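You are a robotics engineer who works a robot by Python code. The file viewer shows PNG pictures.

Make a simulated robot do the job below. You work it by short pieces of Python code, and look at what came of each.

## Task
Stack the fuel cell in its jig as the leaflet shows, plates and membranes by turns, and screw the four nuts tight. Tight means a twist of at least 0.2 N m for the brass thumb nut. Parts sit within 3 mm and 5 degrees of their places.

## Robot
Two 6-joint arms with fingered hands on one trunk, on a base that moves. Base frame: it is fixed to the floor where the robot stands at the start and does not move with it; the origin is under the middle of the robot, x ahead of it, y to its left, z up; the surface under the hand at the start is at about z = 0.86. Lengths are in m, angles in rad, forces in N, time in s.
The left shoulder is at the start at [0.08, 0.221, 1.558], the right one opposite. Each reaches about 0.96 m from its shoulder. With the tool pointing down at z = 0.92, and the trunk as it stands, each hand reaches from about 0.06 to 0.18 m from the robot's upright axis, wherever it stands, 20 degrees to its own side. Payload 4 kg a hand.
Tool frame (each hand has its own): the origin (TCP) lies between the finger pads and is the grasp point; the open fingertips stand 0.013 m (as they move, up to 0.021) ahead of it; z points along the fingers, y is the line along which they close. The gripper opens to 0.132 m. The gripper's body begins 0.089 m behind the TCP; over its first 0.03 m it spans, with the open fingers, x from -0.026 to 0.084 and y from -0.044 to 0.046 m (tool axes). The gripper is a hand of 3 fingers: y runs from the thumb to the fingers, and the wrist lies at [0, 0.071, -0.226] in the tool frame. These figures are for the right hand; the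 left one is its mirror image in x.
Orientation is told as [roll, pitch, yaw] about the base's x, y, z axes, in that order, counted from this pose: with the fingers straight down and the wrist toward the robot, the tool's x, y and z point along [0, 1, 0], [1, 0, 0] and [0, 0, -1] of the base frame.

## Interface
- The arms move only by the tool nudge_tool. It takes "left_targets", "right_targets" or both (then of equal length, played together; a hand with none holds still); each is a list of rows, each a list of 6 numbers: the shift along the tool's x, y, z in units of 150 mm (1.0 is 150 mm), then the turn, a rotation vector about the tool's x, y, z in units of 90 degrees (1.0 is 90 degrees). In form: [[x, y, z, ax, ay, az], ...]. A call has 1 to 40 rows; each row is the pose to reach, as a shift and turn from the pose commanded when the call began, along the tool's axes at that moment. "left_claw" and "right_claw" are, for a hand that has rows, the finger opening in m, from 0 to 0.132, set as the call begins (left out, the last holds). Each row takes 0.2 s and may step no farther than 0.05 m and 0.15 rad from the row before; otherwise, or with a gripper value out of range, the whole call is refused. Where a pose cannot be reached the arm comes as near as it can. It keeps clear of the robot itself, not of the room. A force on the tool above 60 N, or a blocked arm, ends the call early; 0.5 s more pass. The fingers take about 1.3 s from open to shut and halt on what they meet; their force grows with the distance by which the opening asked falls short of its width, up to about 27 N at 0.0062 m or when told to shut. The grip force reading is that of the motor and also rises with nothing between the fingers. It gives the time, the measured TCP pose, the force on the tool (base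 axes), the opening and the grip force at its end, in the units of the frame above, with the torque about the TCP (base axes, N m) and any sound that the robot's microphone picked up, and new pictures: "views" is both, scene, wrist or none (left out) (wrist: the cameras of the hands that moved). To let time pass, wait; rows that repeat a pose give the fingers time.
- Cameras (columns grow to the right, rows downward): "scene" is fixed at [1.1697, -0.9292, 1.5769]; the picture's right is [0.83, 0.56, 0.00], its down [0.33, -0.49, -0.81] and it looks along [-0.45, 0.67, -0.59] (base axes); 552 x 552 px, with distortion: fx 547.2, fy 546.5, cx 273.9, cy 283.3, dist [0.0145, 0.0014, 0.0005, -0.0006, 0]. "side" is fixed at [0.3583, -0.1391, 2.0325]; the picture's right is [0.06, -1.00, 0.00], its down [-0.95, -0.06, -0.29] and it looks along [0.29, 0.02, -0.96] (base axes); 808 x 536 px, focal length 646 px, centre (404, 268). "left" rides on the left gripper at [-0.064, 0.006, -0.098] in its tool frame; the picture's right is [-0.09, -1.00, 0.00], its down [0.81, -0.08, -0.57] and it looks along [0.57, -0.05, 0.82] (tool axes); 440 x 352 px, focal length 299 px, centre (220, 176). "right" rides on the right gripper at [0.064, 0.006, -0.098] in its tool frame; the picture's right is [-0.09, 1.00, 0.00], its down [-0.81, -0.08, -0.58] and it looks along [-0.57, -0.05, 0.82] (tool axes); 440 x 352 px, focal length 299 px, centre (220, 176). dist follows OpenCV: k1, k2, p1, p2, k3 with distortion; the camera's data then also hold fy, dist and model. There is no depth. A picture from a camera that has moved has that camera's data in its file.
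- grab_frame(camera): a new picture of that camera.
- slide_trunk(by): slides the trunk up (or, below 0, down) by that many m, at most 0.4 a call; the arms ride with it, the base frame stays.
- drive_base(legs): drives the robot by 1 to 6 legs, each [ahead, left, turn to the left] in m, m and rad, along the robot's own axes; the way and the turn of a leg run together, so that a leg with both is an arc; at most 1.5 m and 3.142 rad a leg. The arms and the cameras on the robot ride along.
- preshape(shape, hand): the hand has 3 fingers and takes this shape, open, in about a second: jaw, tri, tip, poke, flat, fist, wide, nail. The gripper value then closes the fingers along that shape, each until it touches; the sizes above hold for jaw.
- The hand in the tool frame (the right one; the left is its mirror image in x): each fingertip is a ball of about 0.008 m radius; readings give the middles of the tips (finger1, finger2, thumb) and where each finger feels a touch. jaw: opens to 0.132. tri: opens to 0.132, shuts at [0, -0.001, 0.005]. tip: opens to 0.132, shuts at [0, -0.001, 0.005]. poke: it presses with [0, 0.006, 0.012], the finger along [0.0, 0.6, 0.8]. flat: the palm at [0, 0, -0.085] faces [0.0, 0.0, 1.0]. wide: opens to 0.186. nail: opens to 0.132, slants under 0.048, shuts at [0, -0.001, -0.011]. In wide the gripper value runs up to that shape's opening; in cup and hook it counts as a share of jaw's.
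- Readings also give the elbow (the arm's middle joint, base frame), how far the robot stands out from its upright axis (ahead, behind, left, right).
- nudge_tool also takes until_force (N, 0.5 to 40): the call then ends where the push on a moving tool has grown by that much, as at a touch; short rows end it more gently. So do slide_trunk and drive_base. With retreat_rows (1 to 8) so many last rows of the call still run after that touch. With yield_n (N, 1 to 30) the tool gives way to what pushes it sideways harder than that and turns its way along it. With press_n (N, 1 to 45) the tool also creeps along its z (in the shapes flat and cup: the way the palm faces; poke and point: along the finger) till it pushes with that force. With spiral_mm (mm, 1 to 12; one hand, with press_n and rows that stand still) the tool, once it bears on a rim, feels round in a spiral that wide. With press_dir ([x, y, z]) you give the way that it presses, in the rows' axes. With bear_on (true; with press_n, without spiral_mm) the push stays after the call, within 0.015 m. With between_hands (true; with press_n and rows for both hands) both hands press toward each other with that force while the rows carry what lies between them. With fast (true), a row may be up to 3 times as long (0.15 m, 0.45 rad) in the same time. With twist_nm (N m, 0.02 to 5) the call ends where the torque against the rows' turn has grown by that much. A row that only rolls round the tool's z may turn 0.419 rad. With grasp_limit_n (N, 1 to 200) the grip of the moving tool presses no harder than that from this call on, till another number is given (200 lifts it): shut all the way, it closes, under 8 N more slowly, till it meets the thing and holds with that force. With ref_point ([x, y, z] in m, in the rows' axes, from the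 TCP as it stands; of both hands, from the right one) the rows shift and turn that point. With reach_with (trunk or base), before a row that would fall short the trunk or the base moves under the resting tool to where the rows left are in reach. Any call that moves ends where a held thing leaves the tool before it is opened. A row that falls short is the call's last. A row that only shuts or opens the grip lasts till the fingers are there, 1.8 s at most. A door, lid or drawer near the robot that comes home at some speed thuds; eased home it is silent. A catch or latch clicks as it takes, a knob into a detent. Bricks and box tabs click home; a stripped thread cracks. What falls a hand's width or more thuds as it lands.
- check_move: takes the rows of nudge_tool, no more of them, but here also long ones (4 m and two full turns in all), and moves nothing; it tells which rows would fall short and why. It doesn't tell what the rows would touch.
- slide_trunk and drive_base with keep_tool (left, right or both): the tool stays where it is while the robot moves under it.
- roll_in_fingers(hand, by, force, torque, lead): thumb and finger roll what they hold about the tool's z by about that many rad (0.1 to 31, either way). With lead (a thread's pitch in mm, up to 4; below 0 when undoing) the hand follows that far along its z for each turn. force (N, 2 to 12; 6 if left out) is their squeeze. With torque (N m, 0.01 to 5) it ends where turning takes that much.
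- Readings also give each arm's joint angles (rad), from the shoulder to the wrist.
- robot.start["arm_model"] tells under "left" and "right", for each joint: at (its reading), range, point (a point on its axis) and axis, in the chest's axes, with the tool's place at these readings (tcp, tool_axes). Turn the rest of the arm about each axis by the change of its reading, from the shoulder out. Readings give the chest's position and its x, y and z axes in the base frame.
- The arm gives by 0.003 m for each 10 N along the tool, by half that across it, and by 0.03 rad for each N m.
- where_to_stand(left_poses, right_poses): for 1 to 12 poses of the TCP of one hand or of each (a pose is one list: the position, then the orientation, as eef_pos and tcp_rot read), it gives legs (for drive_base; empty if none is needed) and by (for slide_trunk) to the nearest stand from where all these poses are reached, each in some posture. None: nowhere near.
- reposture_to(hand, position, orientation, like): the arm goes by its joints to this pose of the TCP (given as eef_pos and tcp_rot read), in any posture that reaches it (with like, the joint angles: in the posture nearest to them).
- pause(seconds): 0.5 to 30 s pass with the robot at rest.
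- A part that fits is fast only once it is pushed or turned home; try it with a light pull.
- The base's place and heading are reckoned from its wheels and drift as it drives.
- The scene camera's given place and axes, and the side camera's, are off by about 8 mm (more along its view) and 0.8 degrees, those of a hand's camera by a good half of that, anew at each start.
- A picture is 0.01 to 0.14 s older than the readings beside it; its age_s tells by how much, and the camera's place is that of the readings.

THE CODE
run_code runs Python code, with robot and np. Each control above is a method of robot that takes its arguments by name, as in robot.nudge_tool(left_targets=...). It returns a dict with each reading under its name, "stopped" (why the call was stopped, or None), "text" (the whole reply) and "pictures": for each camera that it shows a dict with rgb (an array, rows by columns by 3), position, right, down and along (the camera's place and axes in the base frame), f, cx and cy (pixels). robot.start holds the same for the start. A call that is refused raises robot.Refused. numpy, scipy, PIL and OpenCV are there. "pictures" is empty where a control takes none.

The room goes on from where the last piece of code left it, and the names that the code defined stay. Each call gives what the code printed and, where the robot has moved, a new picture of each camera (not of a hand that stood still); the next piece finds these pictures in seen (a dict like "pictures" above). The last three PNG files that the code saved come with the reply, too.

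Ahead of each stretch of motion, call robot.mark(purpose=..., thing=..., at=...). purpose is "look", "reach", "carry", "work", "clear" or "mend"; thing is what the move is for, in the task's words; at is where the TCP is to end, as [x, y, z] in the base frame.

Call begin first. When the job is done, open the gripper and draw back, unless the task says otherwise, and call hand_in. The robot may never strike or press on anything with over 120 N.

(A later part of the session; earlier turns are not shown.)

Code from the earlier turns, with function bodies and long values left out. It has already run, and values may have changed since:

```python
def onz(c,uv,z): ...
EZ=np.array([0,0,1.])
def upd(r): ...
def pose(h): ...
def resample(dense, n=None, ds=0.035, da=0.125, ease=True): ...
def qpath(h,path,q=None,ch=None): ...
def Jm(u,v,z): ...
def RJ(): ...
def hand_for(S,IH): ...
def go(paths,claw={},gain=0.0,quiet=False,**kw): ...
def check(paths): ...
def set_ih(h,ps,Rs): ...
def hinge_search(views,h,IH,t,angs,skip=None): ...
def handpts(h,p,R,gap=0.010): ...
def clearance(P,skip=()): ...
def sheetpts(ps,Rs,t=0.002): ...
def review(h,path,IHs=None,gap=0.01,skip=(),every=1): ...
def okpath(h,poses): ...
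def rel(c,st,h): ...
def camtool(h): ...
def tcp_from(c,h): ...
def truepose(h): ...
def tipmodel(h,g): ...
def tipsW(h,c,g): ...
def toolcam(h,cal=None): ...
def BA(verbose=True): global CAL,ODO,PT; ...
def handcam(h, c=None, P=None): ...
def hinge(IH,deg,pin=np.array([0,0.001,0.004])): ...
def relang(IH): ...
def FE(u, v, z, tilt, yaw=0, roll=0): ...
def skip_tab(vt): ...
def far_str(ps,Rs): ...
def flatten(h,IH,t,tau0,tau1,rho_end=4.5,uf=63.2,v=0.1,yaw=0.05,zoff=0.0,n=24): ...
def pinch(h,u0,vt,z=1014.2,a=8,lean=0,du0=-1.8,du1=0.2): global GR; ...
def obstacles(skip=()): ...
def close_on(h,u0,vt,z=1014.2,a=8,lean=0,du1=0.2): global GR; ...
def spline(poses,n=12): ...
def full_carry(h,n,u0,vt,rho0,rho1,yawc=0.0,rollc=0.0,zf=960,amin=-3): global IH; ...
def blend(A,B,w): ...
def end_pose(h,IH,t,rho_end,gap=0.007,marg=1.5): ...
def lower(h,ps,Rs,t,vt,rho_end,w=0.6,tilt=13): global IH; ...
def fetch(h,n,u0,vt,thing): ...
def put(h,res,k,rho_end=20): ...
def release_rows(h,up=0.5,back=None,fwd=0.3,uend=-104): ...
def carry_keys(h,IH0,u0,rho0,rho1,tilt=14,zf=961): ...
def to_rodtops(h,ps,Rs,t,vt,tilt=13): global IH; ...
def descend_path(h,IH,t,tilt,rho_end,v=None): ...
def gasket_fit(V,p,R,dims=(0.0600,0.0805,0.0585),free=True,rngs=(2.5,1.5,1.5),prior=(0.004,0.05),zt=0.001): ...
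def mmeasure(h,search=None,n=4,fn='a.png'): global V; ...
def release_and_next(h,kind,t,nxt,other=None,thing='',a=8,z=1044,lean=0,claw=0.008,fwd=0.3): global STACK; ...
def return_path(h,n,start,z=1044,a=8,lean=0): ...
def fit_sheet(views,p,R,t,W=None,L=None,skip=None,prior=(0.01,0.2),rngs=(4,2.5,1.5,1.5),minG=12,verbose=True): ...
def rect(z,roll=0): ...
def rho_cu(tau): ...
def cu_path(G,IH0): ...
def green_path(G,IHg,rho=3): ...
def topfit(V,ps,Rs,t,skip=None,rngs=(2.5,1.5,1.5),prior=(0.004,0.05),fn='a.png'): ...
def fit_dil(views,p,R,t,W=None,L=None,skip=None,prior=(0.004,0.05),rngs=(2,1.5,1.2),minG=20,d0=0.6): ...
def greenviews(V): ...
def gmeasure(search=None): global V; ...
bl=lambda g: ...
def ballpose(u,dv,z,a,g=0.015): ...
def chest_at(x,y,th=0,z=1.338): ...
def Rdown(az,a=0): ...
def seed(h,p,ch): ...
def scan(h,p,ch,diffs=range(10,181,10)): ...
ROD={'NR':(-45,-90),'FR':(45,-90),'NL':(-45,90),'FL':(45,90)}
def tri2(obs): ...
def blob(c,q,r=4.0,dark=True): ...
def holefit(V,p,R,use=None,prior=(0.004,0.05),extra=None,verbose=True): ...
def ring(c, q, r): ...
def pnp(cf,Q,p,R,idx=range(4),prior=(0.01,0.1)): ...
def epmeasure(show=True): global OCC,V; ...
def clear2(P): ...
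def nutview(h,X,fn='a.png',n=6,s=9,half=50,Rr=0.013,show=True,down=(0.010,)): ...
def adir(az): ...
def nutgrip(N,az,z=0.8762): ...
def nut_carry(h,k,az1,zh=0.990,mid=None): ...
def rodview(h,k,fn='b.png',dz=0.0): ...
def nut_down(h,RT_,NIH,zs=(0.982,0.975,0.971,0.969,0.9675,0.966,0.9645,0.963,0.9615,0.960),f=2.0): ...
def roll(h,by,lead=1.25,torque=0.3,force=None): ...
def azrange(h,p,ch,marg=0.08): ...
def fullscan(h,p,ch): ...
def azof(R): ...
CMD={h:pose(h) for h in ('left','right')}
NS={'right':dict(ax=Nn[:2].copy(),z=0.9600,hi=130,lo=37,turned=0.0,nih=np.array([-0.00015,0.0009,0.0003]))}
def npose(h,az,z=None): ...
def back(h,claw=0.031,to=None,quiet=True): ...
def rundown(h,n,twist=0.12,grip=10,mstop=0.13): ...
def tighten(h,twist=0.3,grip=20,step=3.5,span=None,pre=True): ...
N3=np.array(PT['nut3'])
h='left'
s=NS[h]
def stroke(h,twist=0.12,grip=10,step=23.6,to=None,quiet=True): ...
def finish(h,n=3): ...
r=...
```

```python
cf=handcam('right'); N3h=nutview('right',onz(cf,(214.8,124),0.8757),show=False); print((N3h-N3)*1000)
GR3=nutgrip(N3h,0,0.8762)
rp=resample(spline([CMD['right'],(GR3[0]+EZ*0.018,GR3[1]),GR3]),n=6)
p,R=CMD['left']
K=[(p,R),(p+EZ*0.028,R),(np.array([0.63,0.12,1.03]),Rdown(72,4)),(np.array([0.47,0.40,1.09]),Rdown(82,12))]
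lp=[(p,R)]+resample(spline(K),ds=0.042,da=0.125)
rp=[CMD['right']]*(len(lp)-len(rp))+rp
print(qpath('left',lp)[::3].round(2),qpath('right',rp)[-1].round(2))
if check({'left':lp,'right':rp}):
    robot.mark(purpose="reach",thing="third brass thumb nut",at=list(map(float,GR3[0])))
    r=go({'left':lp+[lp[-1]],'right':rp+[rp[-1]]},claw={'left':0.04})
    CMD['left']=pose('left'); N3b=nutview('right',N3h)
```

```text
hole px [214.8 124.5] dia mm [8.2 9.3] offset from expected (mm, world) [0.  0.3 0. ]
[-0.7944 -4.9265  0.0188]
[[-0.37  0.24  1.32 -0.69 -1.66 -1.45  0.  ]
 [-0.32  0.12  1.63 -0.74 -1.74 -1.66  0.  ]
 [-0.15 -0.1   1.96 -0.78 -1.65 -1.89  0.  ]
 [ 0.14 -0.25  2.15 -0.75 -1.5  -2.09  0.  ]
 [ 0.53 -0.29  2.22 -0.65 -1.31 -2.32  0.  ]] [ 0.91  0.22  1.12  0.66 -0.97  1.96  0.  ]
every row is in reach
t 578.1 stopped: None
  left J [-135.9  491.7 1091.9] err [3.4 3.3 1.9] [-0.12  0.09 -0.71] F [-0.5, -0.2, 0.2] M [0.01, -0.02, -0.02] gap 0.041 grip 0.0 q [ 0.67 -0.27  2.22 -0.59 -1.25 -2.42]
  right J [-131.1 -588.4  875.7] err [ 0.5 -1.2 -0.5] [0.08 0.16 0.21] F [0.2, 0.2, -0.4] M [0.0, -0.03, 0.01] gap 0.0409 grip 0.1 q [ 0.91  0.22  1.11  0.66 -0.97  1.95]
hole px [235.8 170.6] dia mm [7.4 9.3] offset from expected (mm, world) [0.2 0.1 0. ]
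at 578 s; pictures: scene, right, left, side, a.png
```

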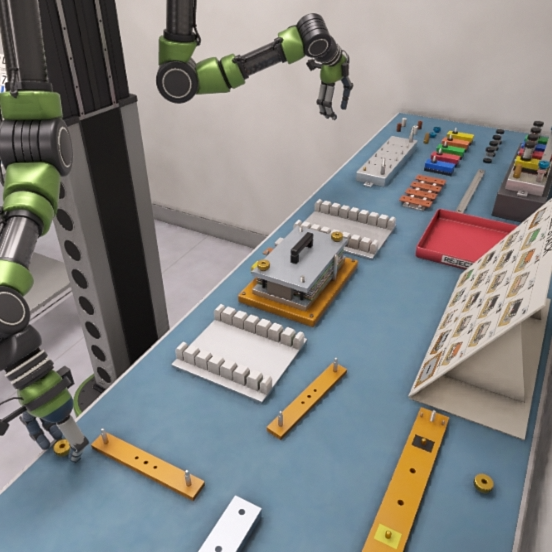

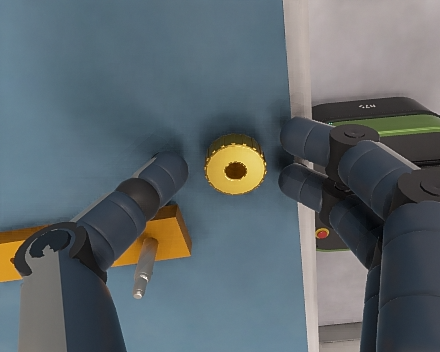

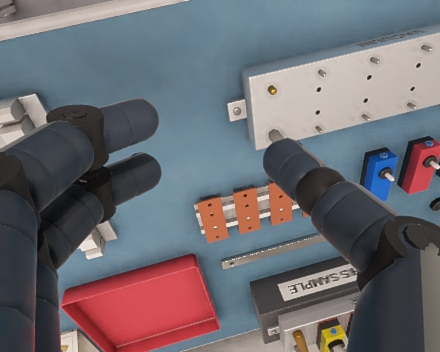

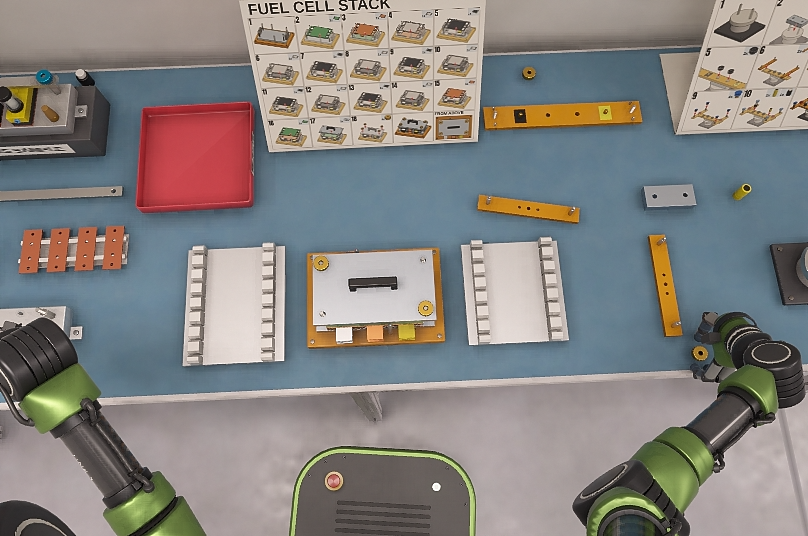

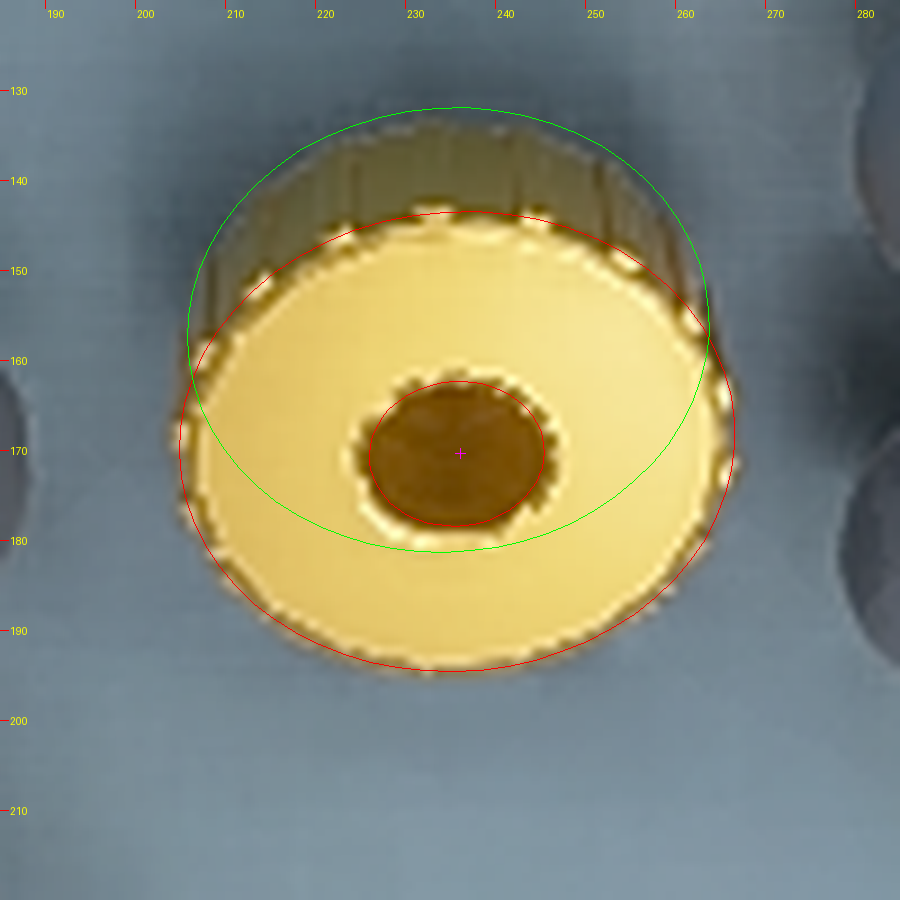

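```python
GR3=nutgrip(N3b,0,0.8766)
r=go({'right':[GR3]*3},claw={'right':0.0},grasp_limit_n=10)
if len([x for x in r.get('right_touch',[]) if isinstance(x,list)])==3:
    path=nut_carry('right','FR',122); Q=qpath('right',path); print(Q[::3].round(2),Q[:,4].min(),min(clear2(handpts('right',*x,0.022)) for x in path))
    if check({'right':path}):
        robot.mark(purpose="carry",thing="third brass thumb nut",at=list(map(float,Jm(45,-90,962))))
        r=go({'right':path+[path[-1]]})
        p,R=CMD['right']; Nn=nutview('right',p+R@np.array([0,0.0012,0.0006])); NIH=R.T@(Nn-p); print('nut top in tool',NIH*1000)
        c,cf=rodview('right','FR')
```

```text
t 580.1 stopped: None
  right J [-131.  -587.9  876.5] err [ 0.5 -0.8 -0.1] [0.08 0.16 0.21] F [-1.0, 0.2, 0.0] M [-0.02, -0.01, -0.01] gap 0.0182 grip 7.3 q [ 0.91  0.22  1.12  0.66 -0.97  1.96]
  | right_touch: [[0.0068, 0.0098, 0.0049], [-0.0064, 0.0118, 0.0049], [0.0005, -0.0104, 0.004]]
[[ 0.9   0.22  1.12  0.65 -0.97  1.97  0.  ]
 [ 0.83  0.12  1.44  0.62 -1.22  2.    0.  ]
 [ 0.67  0.06  1.62  0.65 -1.44  1.91  0.  ]
 [ 0.48  0.05  1.69  0.68 -1.58  1.82  0.  ]
 [ 0.27  0.08  1.67  0.7  -1.69  1.73  0.  ]
 [ 0.07  0.17  1.58  0.71 -1.78  1.61  0.  ]
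 [-0.08  0.28  1.42  0.69 -1.87  1.42  0.  ]
 [-0.2   0.38  1.22  0.67 -1.82  1.32  0.  ]] -1.8843818365754619 (30.2, 'handle')
every row is in reach
t 585.8 stopped: None
  right J [ 45.5 -88.6 991.3] err [1.  0.3 1.3] [ 0.03 -0.05  0.07] F [-0.5, -0.2, 0.5] M [-0.01, 0.0, -0.04] gap 0.0169 grip 7.2 q [-0.2   0.36  1.25  0.68 -1.83  1.32]
  | right_touch: [[0.0074, 0.0098, 0.0055], [-0.0066, 0.0118, 0.0055], [0.0009, -0.0109, 0.0037]]
hole px [234.8 169.1] dia mm [7.9 9.2] offset from expected (mm, world) [0.2 0.8 0. ]
nut top in tool [0.6507 0.6257 0.6   ]
rod expected px [233.03 130.44]
at 586 s; pictures: scene, right, side, a.png, b.png
```

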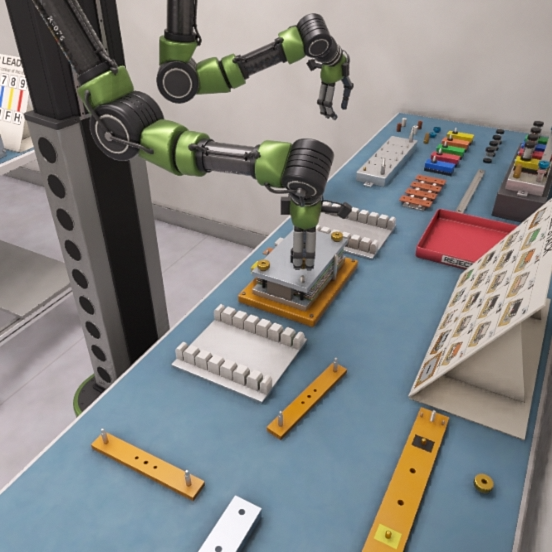

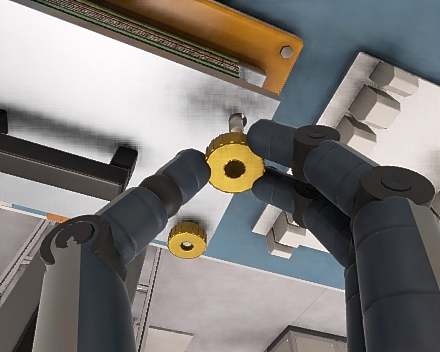

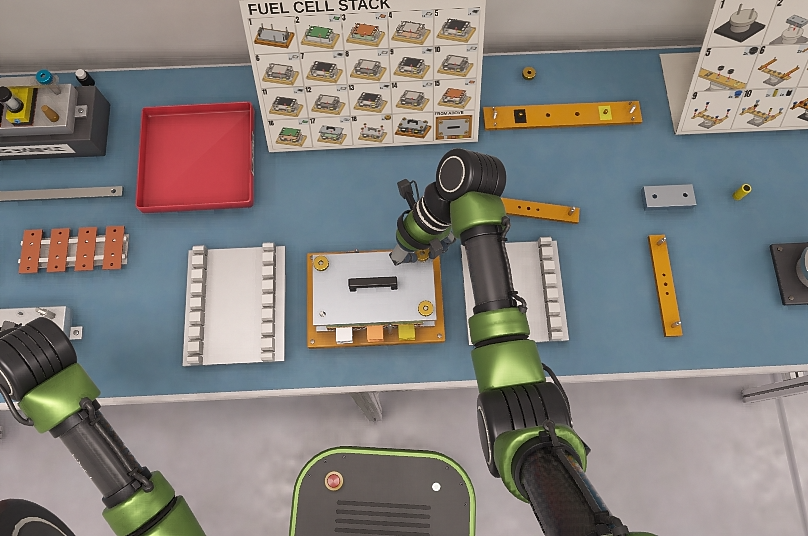

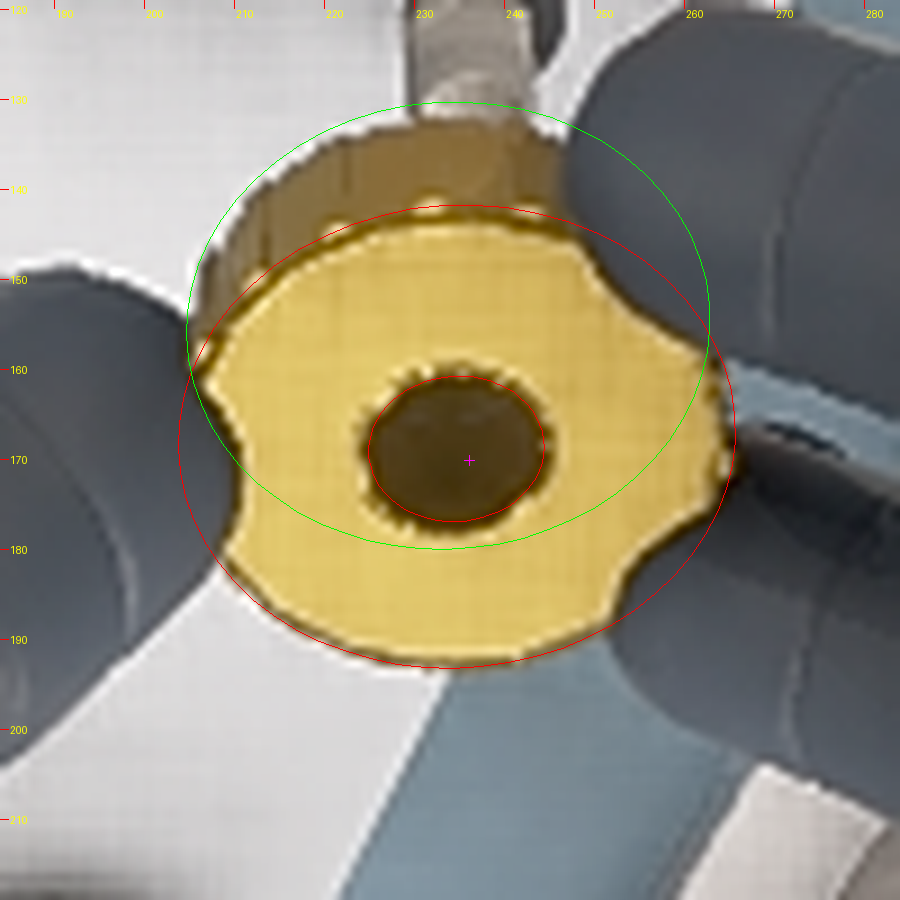

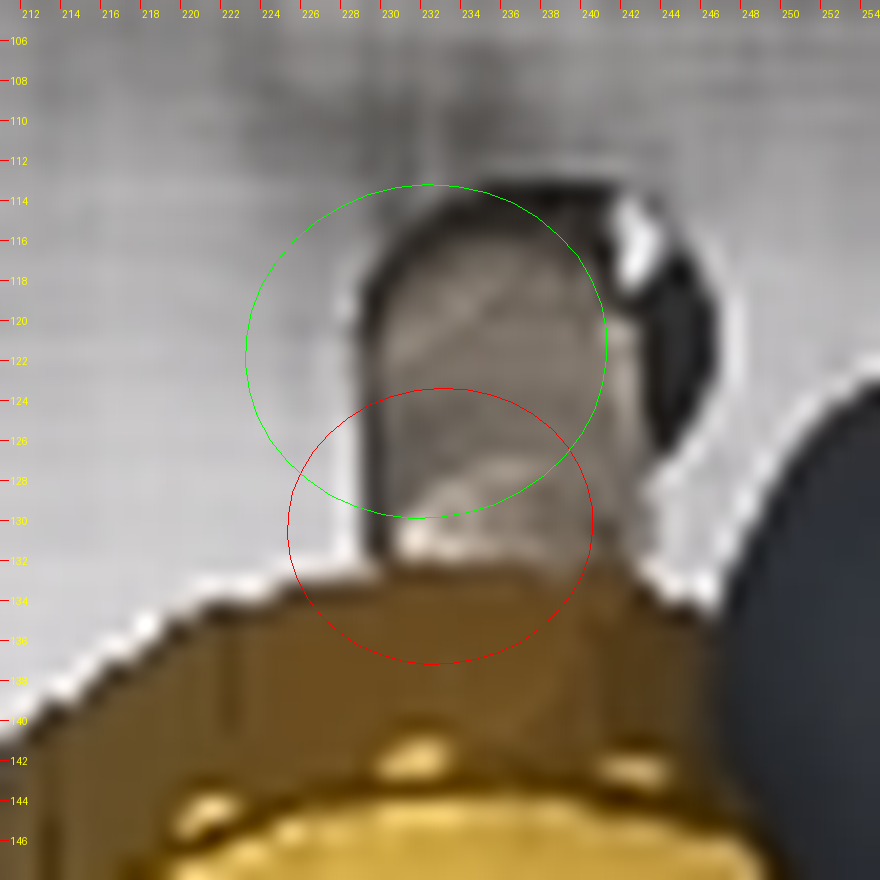

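```python
RT_=onz(cf,(236.4,131.6),0.9520); print((RT_-Jm(*ROD['FR'],952.3))*1000)
r,xy=nut_down('right',RT_,NIH,zs=(0.982,0.975,0.970,0.967,0.965,0.9635,0.962,0.961,0.960,0.959),f=3)
print('target xy',xy,'now',CMD['right'][0])
p,R=CMD['right']; Nn=nutview('right',p+R@NIH)
```

```text
[ 0.0687 -1.9826 -0.3   ]
t 588.5 stopped: stopped in row 10 (right hand): the force on the tool changed by as much as was asked; the commanded pose now lies on the row's line, as far along as the tool got
  right J [ 45.5 -91.1 962.8] err [1.5 0.6 3.8] [ 0.05 -0.1  -0.1 ] F [-1.4, 1.7, 0.0] M [-0.05, 0.01, -0.01] gap 0.0171 grip 8.9 q [-0.2   0.37  1.16  0.66 -1.76  1.26]
  | right_touch: [[0.0073, 0.0092, 0.0056], [-0.0065, 0.0108, 0.0044], [-0.0001, -0.0117, 0.0035]]
  | stopped in row 10 (right hand): the force on the tool changed by as much as was asked; the commanded pose now lies on the row's line, as far along as the tool got
target xy [ 0.7144 -0.1572] now [ 0.7158 -0.1564  0.9628]
hole px [233.7 169.8] dia mm [7.7 9. ] offset from expected (mm, world) [-0.5  0.3  0. ]
at 588 s; pictures: scene, right, side, a.png
```

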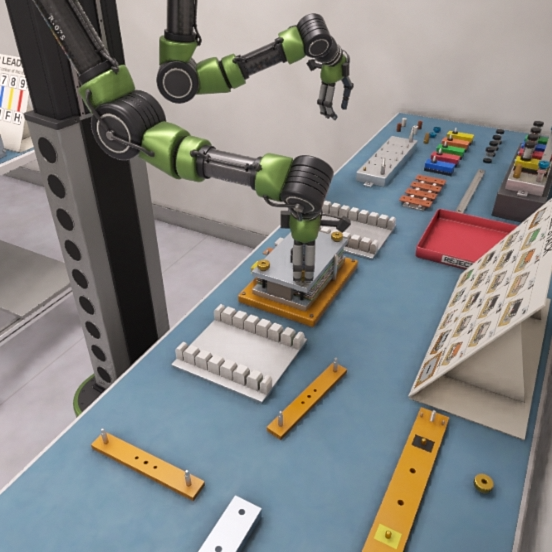

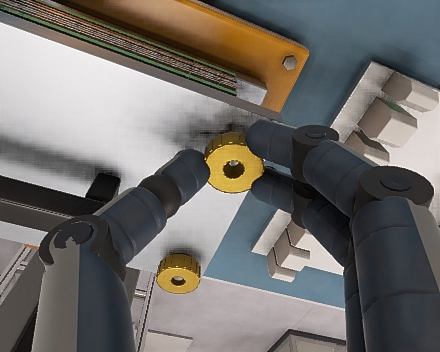

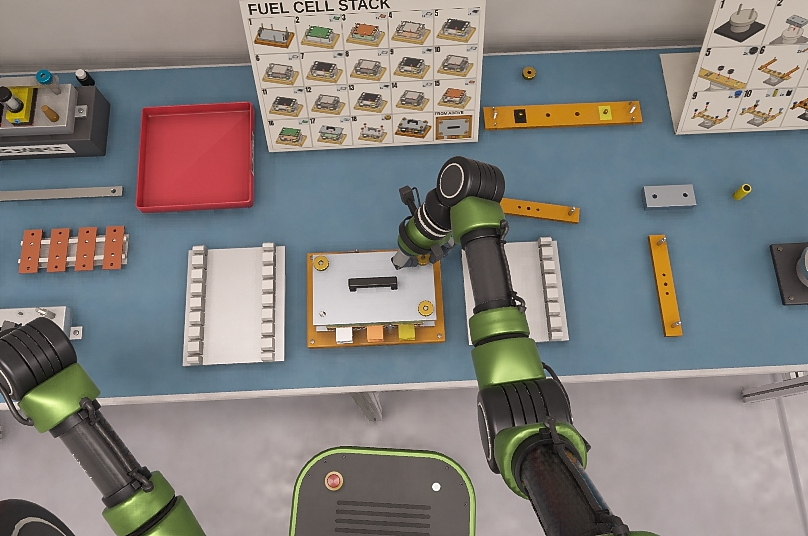

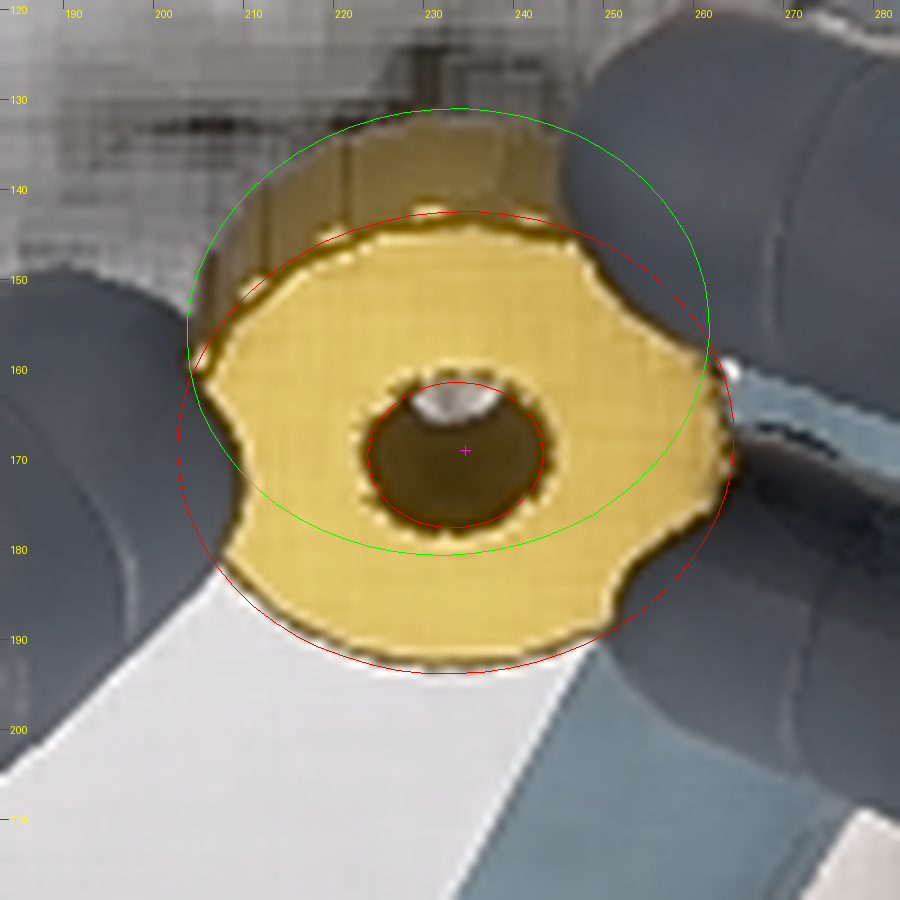

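```python
h='right'; p,R=CMD[h]
def start_nut(h,Nn,hi,lo,k):
    p,R=CMD[h]; NS[h]=s=dict(ax=Nn[:2].copy(),z=Nn[2]-0.0004,hi=hi,lo=lo,turned=0.0,nih=R.T@(Nn-p))
    a=azof(R); n=int(np.ceil((a-lo)/23.6))
    rows=[npose(h,x,s['z']-0.00125*(a-x)/360) for x in np.linspace(a,lo,n+1)[1:]]
    r=go({h:rows},twist_nm=0.12); d=a-azof(pose(h)[1]); s['turned']+=d; s['z']-=0.00125*d/360
    if not r['stopped']:
        s['nih']=np.array([-0.00015,0.0009,0.0016]); r=back(h,quiet=False)
    return r,s
robot.mark(purpose="work",thing="third brass thumb nut",at=list(map(float,Jm(45,-90,957))))
r,s=start_nut(h,Nn,141,35,'FR')
Nb=nutview(h,np.r_[s['ax'],s['z']])
```

```text
t 589.8 stopped: None
  right J [ 46.  -91.5 962.4] err [ 0.1 -0.8  0.3] [ 0.08 -0.15 -0.02] F [0.4, -0.2, 2.3] M [0.01, 0.03, 0.03] gap 0.0166 grip 6.8 q [-0.29  0.12  1.5   0.25 -0.96  2.75]
  | right_touch: [[0.0074, 0.0102, 0.0051], [-0.0066, 0.0105, 0.0052], [-0.0002, -0.0108, 0.0045]]
t 591.7 stopped: None
  right J [ 42.9 -90.6 963.1] err [-2.4 -0.3  0. ] [0.08 0.16 0.15] F [0.5, -0.2, -0.3] M [0.01, 0.01, 0.02] gap 0.0308 grip 0.1 q [-0.22  0.44  1.05  0.57 -1.92  0.98]
hole px [236.4 169.1] dia mm [7.6 9. ] offset from expected (mm, world) [ 0.4 -0.2  0. ]
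at 592 s; pictures: scene, right, side, a.png
```

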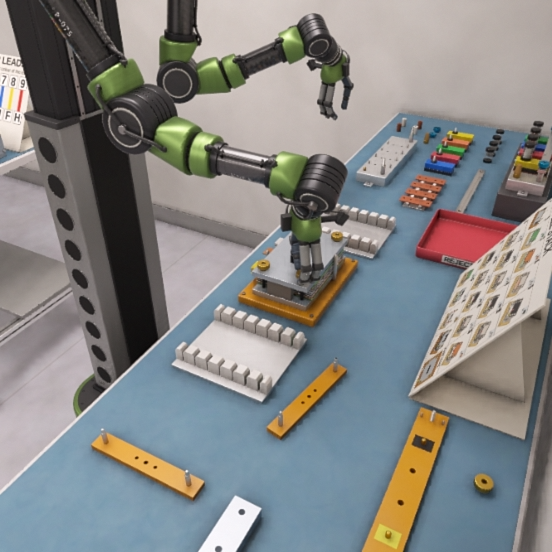

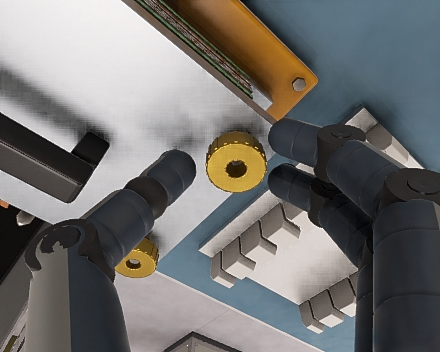

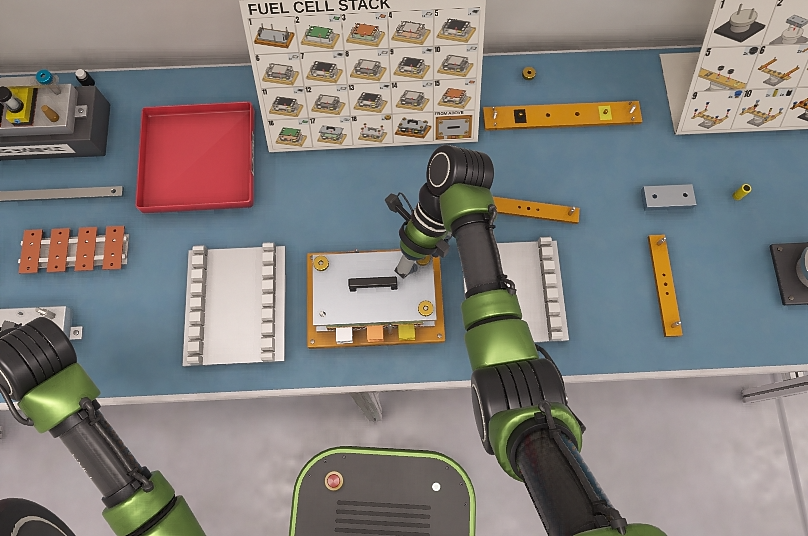

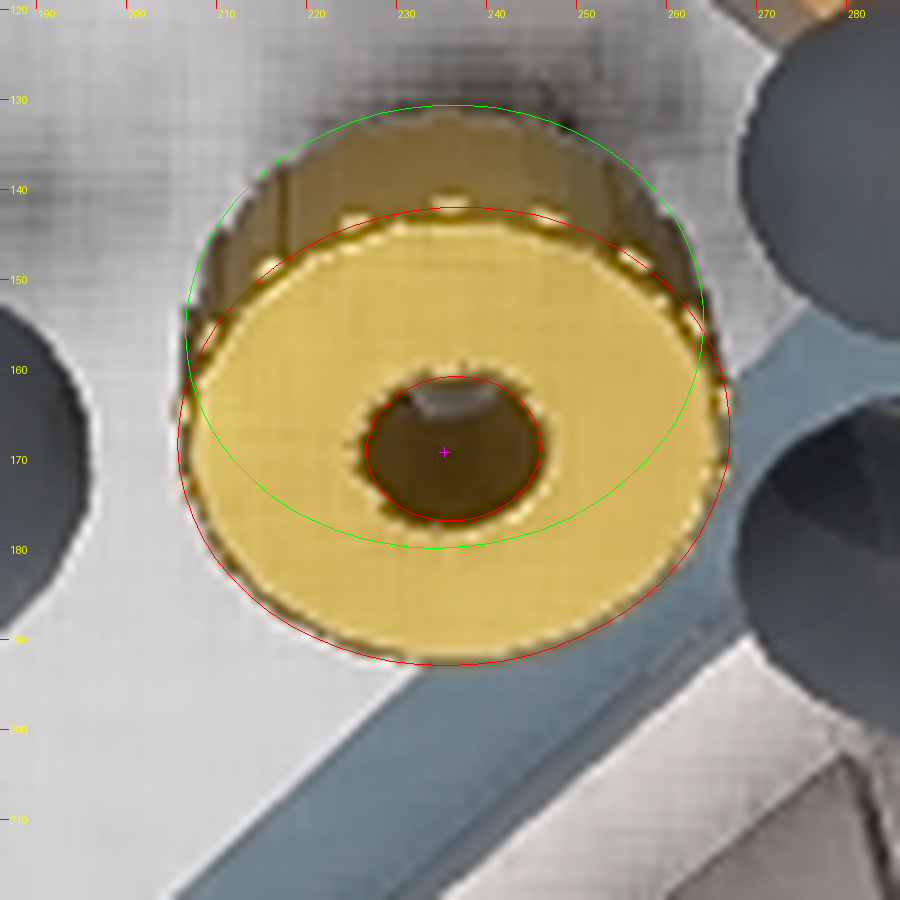

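```python
import inspect
h='right'; s=NS[h]
robot.mark(purpose='work',thing='third thumb nut',at=[0.716,-0.156,0.957])
r=stroke(h)
if not r['stopped']: r=rundown(h,5)
```

```text
t 594.5 stopped: None
   turned 106 total 193 F [2.0, -1.3, -0.2] M [0.03, -0.03, 0.01] grip 10.3 gap 0.0151 z 0.963 touch [[0.0079, 0.0103, 0.0044], [-0.0077, 0.011, 0.0045], [0.0005, -0.0111, 0.0039]]
t 597.8 stopped: None
t 600.1 stopped: None
   turned 106 total 298 F [2.4, -0.6, 0.9] M [-0.04, -0.02, 0.01] grip 9.7 gap 0.0174 z 0.9614 touch [[0.0082, 0.0093, 0.005], [-0.0069, 0.0114, 0.0057], [0.0002, -0.0107, 0.0043]]
t 602.7 stopped: None
t 605.0 stopped: None
   turned 106 total 404 F [2.6, -2.8, -0.6] M [-0.01, -0.02, 0.04] grip 9.9 gap 0.0178 z 0.9615 touch [[0.0068, 0.0091, 0.0056], [-0.0083, 0.0104, 0.0053], [0.0016, -0.0118, 0.0025]]
t 608.0 stopped: None
t 610.5 stopped: None
   turned 106 total 510 F [2.5, -3.2, 0.0] M [-0.02, -0.01, 0.01] grip 10.2 gap 0.0179 z 0.9613 touch [[0.0076, 0.0098, 0.0055], [-0.0077, 0.0119, 0.0052], [0.0009, -0.011, 0.0024]]
t 613.5 stopped: None
t 615.8 stopped: None
   turned 106 total 616 F [1.9, -2.2, 0.7] M [-0.03, 0.0, 0.07] grip 9.9 gap 0.0173 z 0.9606 touch [[0.0083, 0.0108, 0.0042], [-0.0074, 0.012, 0.0044], [-0.0004, -0.0107, 0.0043]]
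t 618.5 stopped: None
t 620.7 stopped: None
   turned 106 total 722 F [3.1, -1.8, -0.5] M [0.01, 0.01, 0.02] grip 10.4 gap 0.0175 z 0.9602 touch [[0.0081, 0.0096, 0.0052], [-0.0059, 0.0114, 0.0043], [-0.0002, -0.0111, 0.0045]]
at 621 s; pictures: scene, right, side
```

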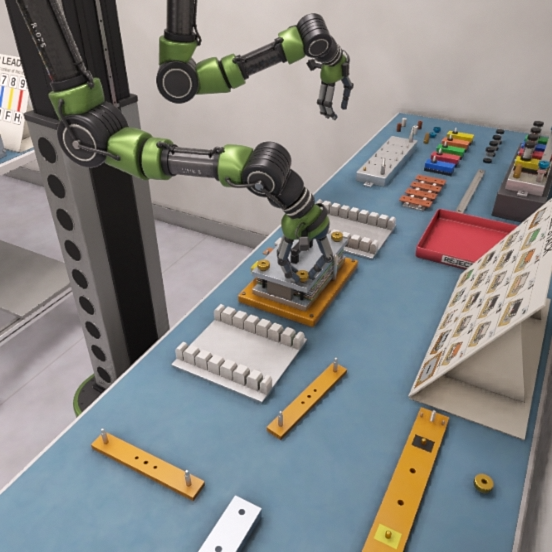

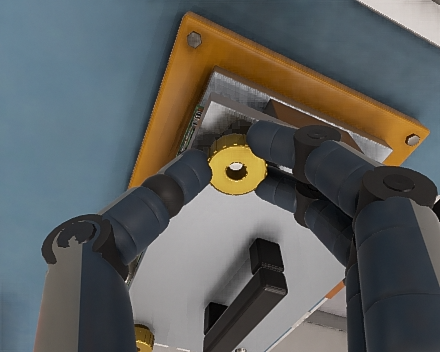

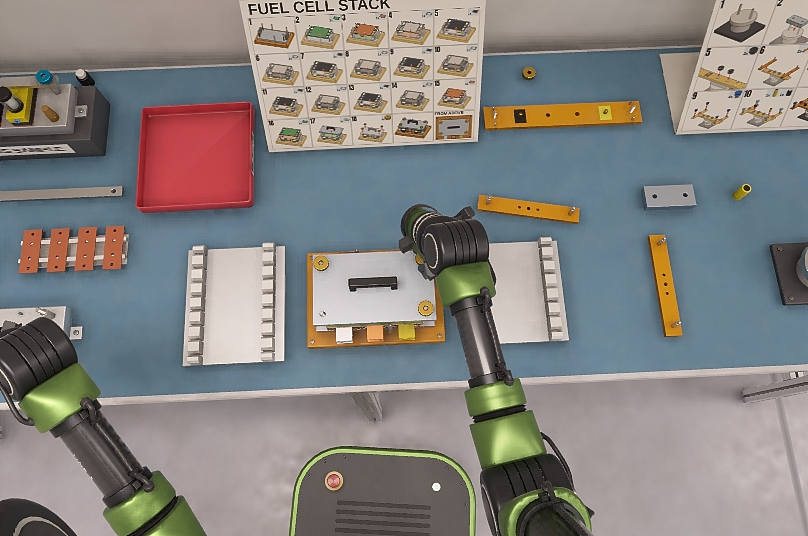

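```python
r=rundown(h,7); print(s)
```

```text
t 623.4 stopped: None
t 625.6 stopped: None
   turned 106 total 828 F [2.5, -2.0, 0.2] M [0.0, 0.0, 0.01] grip 10.1 gap 0.0166 z 0.9588 touch [[0.0077, 0.0108, 0.005], [-0.0072, 0.0126, 0.0048], [0.0, -0.0098, 0.0042]]
t 628.2 stopped: None
t 630.5 stopped: None
   turned 106 total 935 F [3.2, -3.4, -0.1] M [-0.03, 0.02, 0.02] grip 10.1 gap 0.0161 z 0.9588 touch [[0.0088, 0.0104, 0.0048], [-0.0095, 0.0121, 0.0059], [-0.0015, -0.0115, 0.0044]]
t 633.6 stopped: None
t 635.8 stopped: None
   turned 106 total 1040 F [1.8, -1.5, -0.3] M [-0.02, 0.02, 0.02] grip 10.0 gap 0.0177 z 0.9586 touch [[0.0064, 0.0139, 0.0045], [-0.0081, 0.0108, 0.0048], [0.0005, -0.0104, 0.0043]]
t 638.6 stopped: None
t 640.8 stopped: None
   turned 106 total 1146 F [2.1, -1.4, -0.1] M [-0.02, 0.04, 0.02] grip 10.0 gap 0.0178 z 0.9583 touch [[0.0064, 0.0109, 0.0051], [-0.0078, 0.0117, 0.0048], [0.0001, -0.0105, 0.0025]]
t 643.5 stopped: None
t 646.1 stopped: None
   turned 106 total 1253 F [1.8, -1.6, -0.8] M [-0.01, 0.01, 0.0] grip 9.5 gap 0.0168 z 0.9582 touch [[0.0081, 0.0094, 0.0058], [-0.0082, 0.0127, 0.0056], [-0.001, -0.0111, 0.0031]]
t 648.8 stopped: None
t 651.4 stopped: None
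   turned 106 total 1358 F [4.7, -4.4, 0.0] M [-0.03, -0.02, 0.02] grip 10.0 gap 0.0184 z 0.9567 touch [[0.0083, 0.0104, 0.005], [-0.0098, 0.0125, 0.0051], [-0.0024, -0.0114, 0.0034]]
t 654.9 stopped: None
t 657.6 stopped: None
   turned 106 total 1464 F [3.4, -1.6, -0.3] M [-0.01, -0.03, 0.03] grip 10.2 gap 0.0181 z 0.9576 touch [[0.0068, 0.0115, 0.0048], [-0.0081, 0.0115, 0.0042], [0.0013, -0.0095, 0.0043]]
{'ax': array([ 0.7162, -0.1563]), 'z': np.float64(0.9567182557035375), 'hi': 141, 'lo': 35, 'turned': np.float64(1463.9175194705188), 'nih': array([-0.0001,  0.0009,  0.0016])}
at 658 s; pictures: scene, side
```

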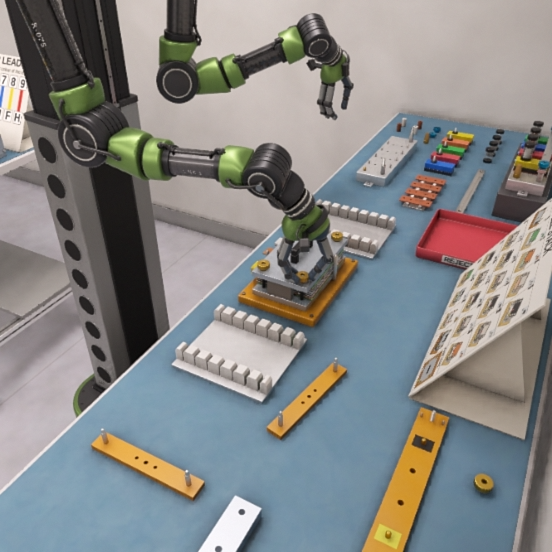

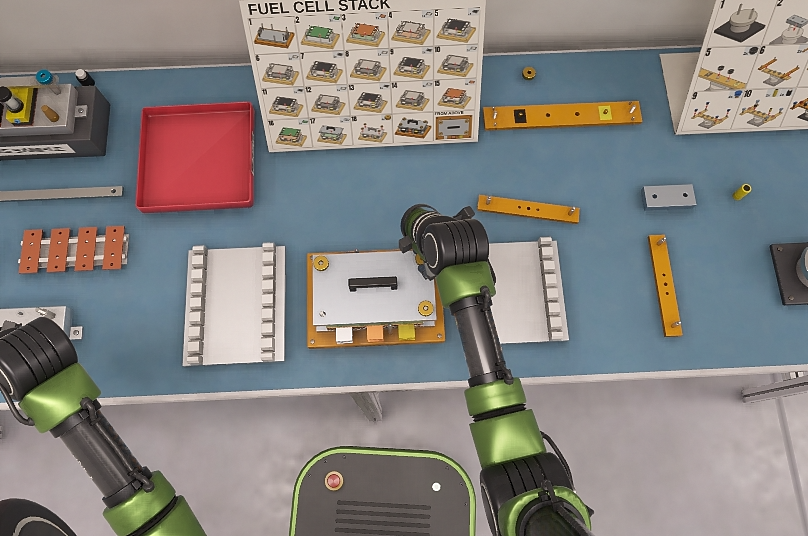

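```python
r=finish(h); print(s)
r=upd(robot.pause(seconds=1.0)); print(r['right_moment'],r['right_ft_force'],r['right_grip_force'],r.get('right_touch'))
```

```text
t 660.3 stopped: None
t 665.3 stopped: None
   turned 106 total 1570 F [5.1, -2.2, 0.6] M [-0.06, -0.03, 0.01] grip 19.7 gap 0.0186 z 0.9567 touch [[0.0086, 0.0101, 0.0039], [-0.0077, 0.0118, 0.0035], [0.0009, -0.0094, 0.0024]]
t 668.9 stopped: None
t 674.5 stopped: stopped in row 18 (right hand): the torque grew by the amount asked; the commanded pose is now the measured one
  right J [ 48.5 -91.2 956.9] err [ 1.8 -0.4 -0.7] [ 0.07 -0.3  13.56] F [3.3, -2.0, 0.2] M [0.0, -0.02, 0.24] gap 0.0176 grip 19.4 q [-0.25  0.14  1.45  0.43 -1.02  2.43]
  | stopped in row 18 (right hand): the torque grew by the amount asked; the commanded pose is now the measured one
   turned 92 total 1662 F [3.3, -2.0, 0.2] M [0.0, -0.02, 0.24] grip 19.4 gap 0.0176 z 0.9569 touch [[0.0088, 0.0102, 0.0042], [-0.0082, 0.0123, 0.0048], [0.0013, -0.0091, 0.0028]]
{'ax': array([ 0.7162, -0.1563]), 'z': np.float64(0.9560295836737056), 'hi': 141, 'lo': 35, 'turned': np.float64(1662.2550640621148), 'nih': array([-0.0001,  0.0009,  0.0016])}
[0.01, 0.04, 0.2] [3.2, -0.1, 0.5] 20.0 [[0.0087, 0.0096, 0.0041], [-0.008, 0.0132, 0.0045], [0.0007, -0.0091, 0.0027]]
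at 675 s; pictures: scene, right, side
```

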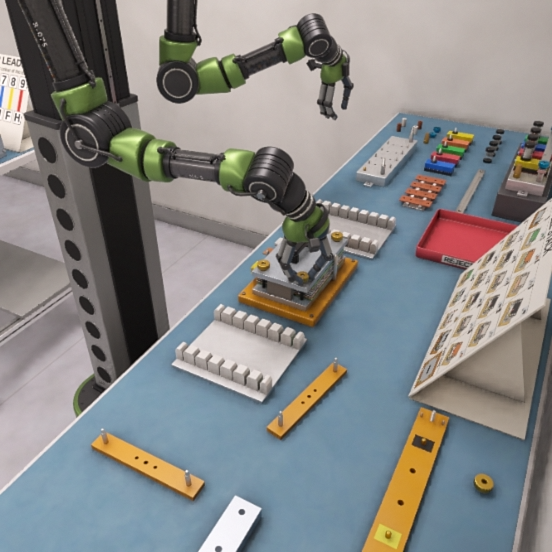

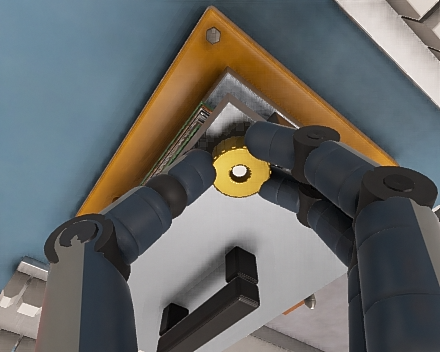

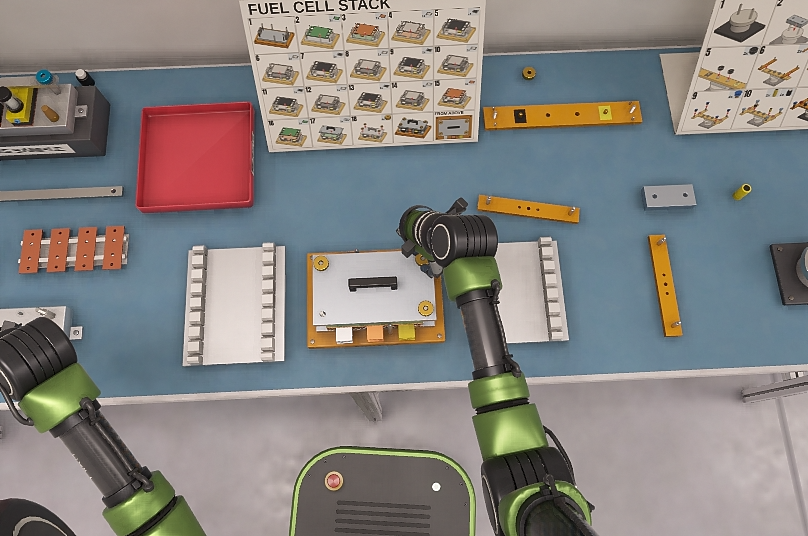

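```python
r=tighten(h,twist=0.09,step=1.5,span=9,pre=False)
r=upd(robot.pause(seconds=1.0)); print(r['right_moment'],r['right_ft_force'],r['right_grip_force'],r.get('right_touch')); print(r['text'][-600:])
Nn=nutview(h,np.r_[s['ax'],0.9555])
```

```text
t 676.6 stopped: stopped in row 4 (right hand): the torque grew by the amount asked; the commanded pose is now the measured one
  right J [ 48.4 -91.7 957. ] err [ 1.6 -1.  -0.6] [ 0.07 -0.09  6.54] F [2.3, -1.7, 0.4] M [0.01, 0.01, 0.28] gap 0.0172 grip 20.0 q [-0.26  0.14  1.46  0.4  -1.01  2.49]
  | stopped in row 4 (right hand): the torque grew by the amount asked; the commanded pose is now the measured one
   turned 2.5 total 1665 F [2.3, -1.7, 0.4] M [0.01, 0.01, 0.28] grip 20.0 gap 0.0172 touch [[0.0084, 0.0101, 0.0042], [-0.0074, 0.013, 0.0043], [0.001, -0.0097, 0.0029]]
[0.01, -0.05, 0.25] [1.8, -1.6, -1.1] 20.0 [[0.0077, 0.0095, 0.0046], [-0.0079, 0.0124, 0.0052], [0.0015, -0.01, 0.0026]]
.0172
right_grip_force: 20.0
right_shape: tip
right_fingertips: [[0.0123, 0.0136, 0.004], [-0.0126, 0.017, 0.0043], [-0.0007, -0.0159, 0.0031]]
right_touch: [[0.0077, 0.0095, 0.0046], [-0.0079, 0.0124, 0.0052], [0.0015, -0.01, 0.0026]]
right_joint angles: [-0.257, 0.141, 0.0, 1.457, 0.403, -1.011, 2.487]
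right_elbow: [0.3374, -0.299, 1.2123]
trunk travel left (down, up): [-0.83, 0.01]
robot x, y, heading: [0.1656, -0.0971, 0.006]
stands out: [0.617, 0.29, 0.562, 0.308]
chest position: [0.1705, -0.1009, 1.5766]
chest axes: [[1.0, 0.0056, -0.0021], [-0.0056, 1.0, -0.0002], [0.0021, 0.0002, 1.0]]
hole px [239.6 173.6] dia mm [7.9 9.3] offset from expected (mm, world) [-1.  -0.5  0. ]
at 678 s; pictures: scene, side, a.png
```

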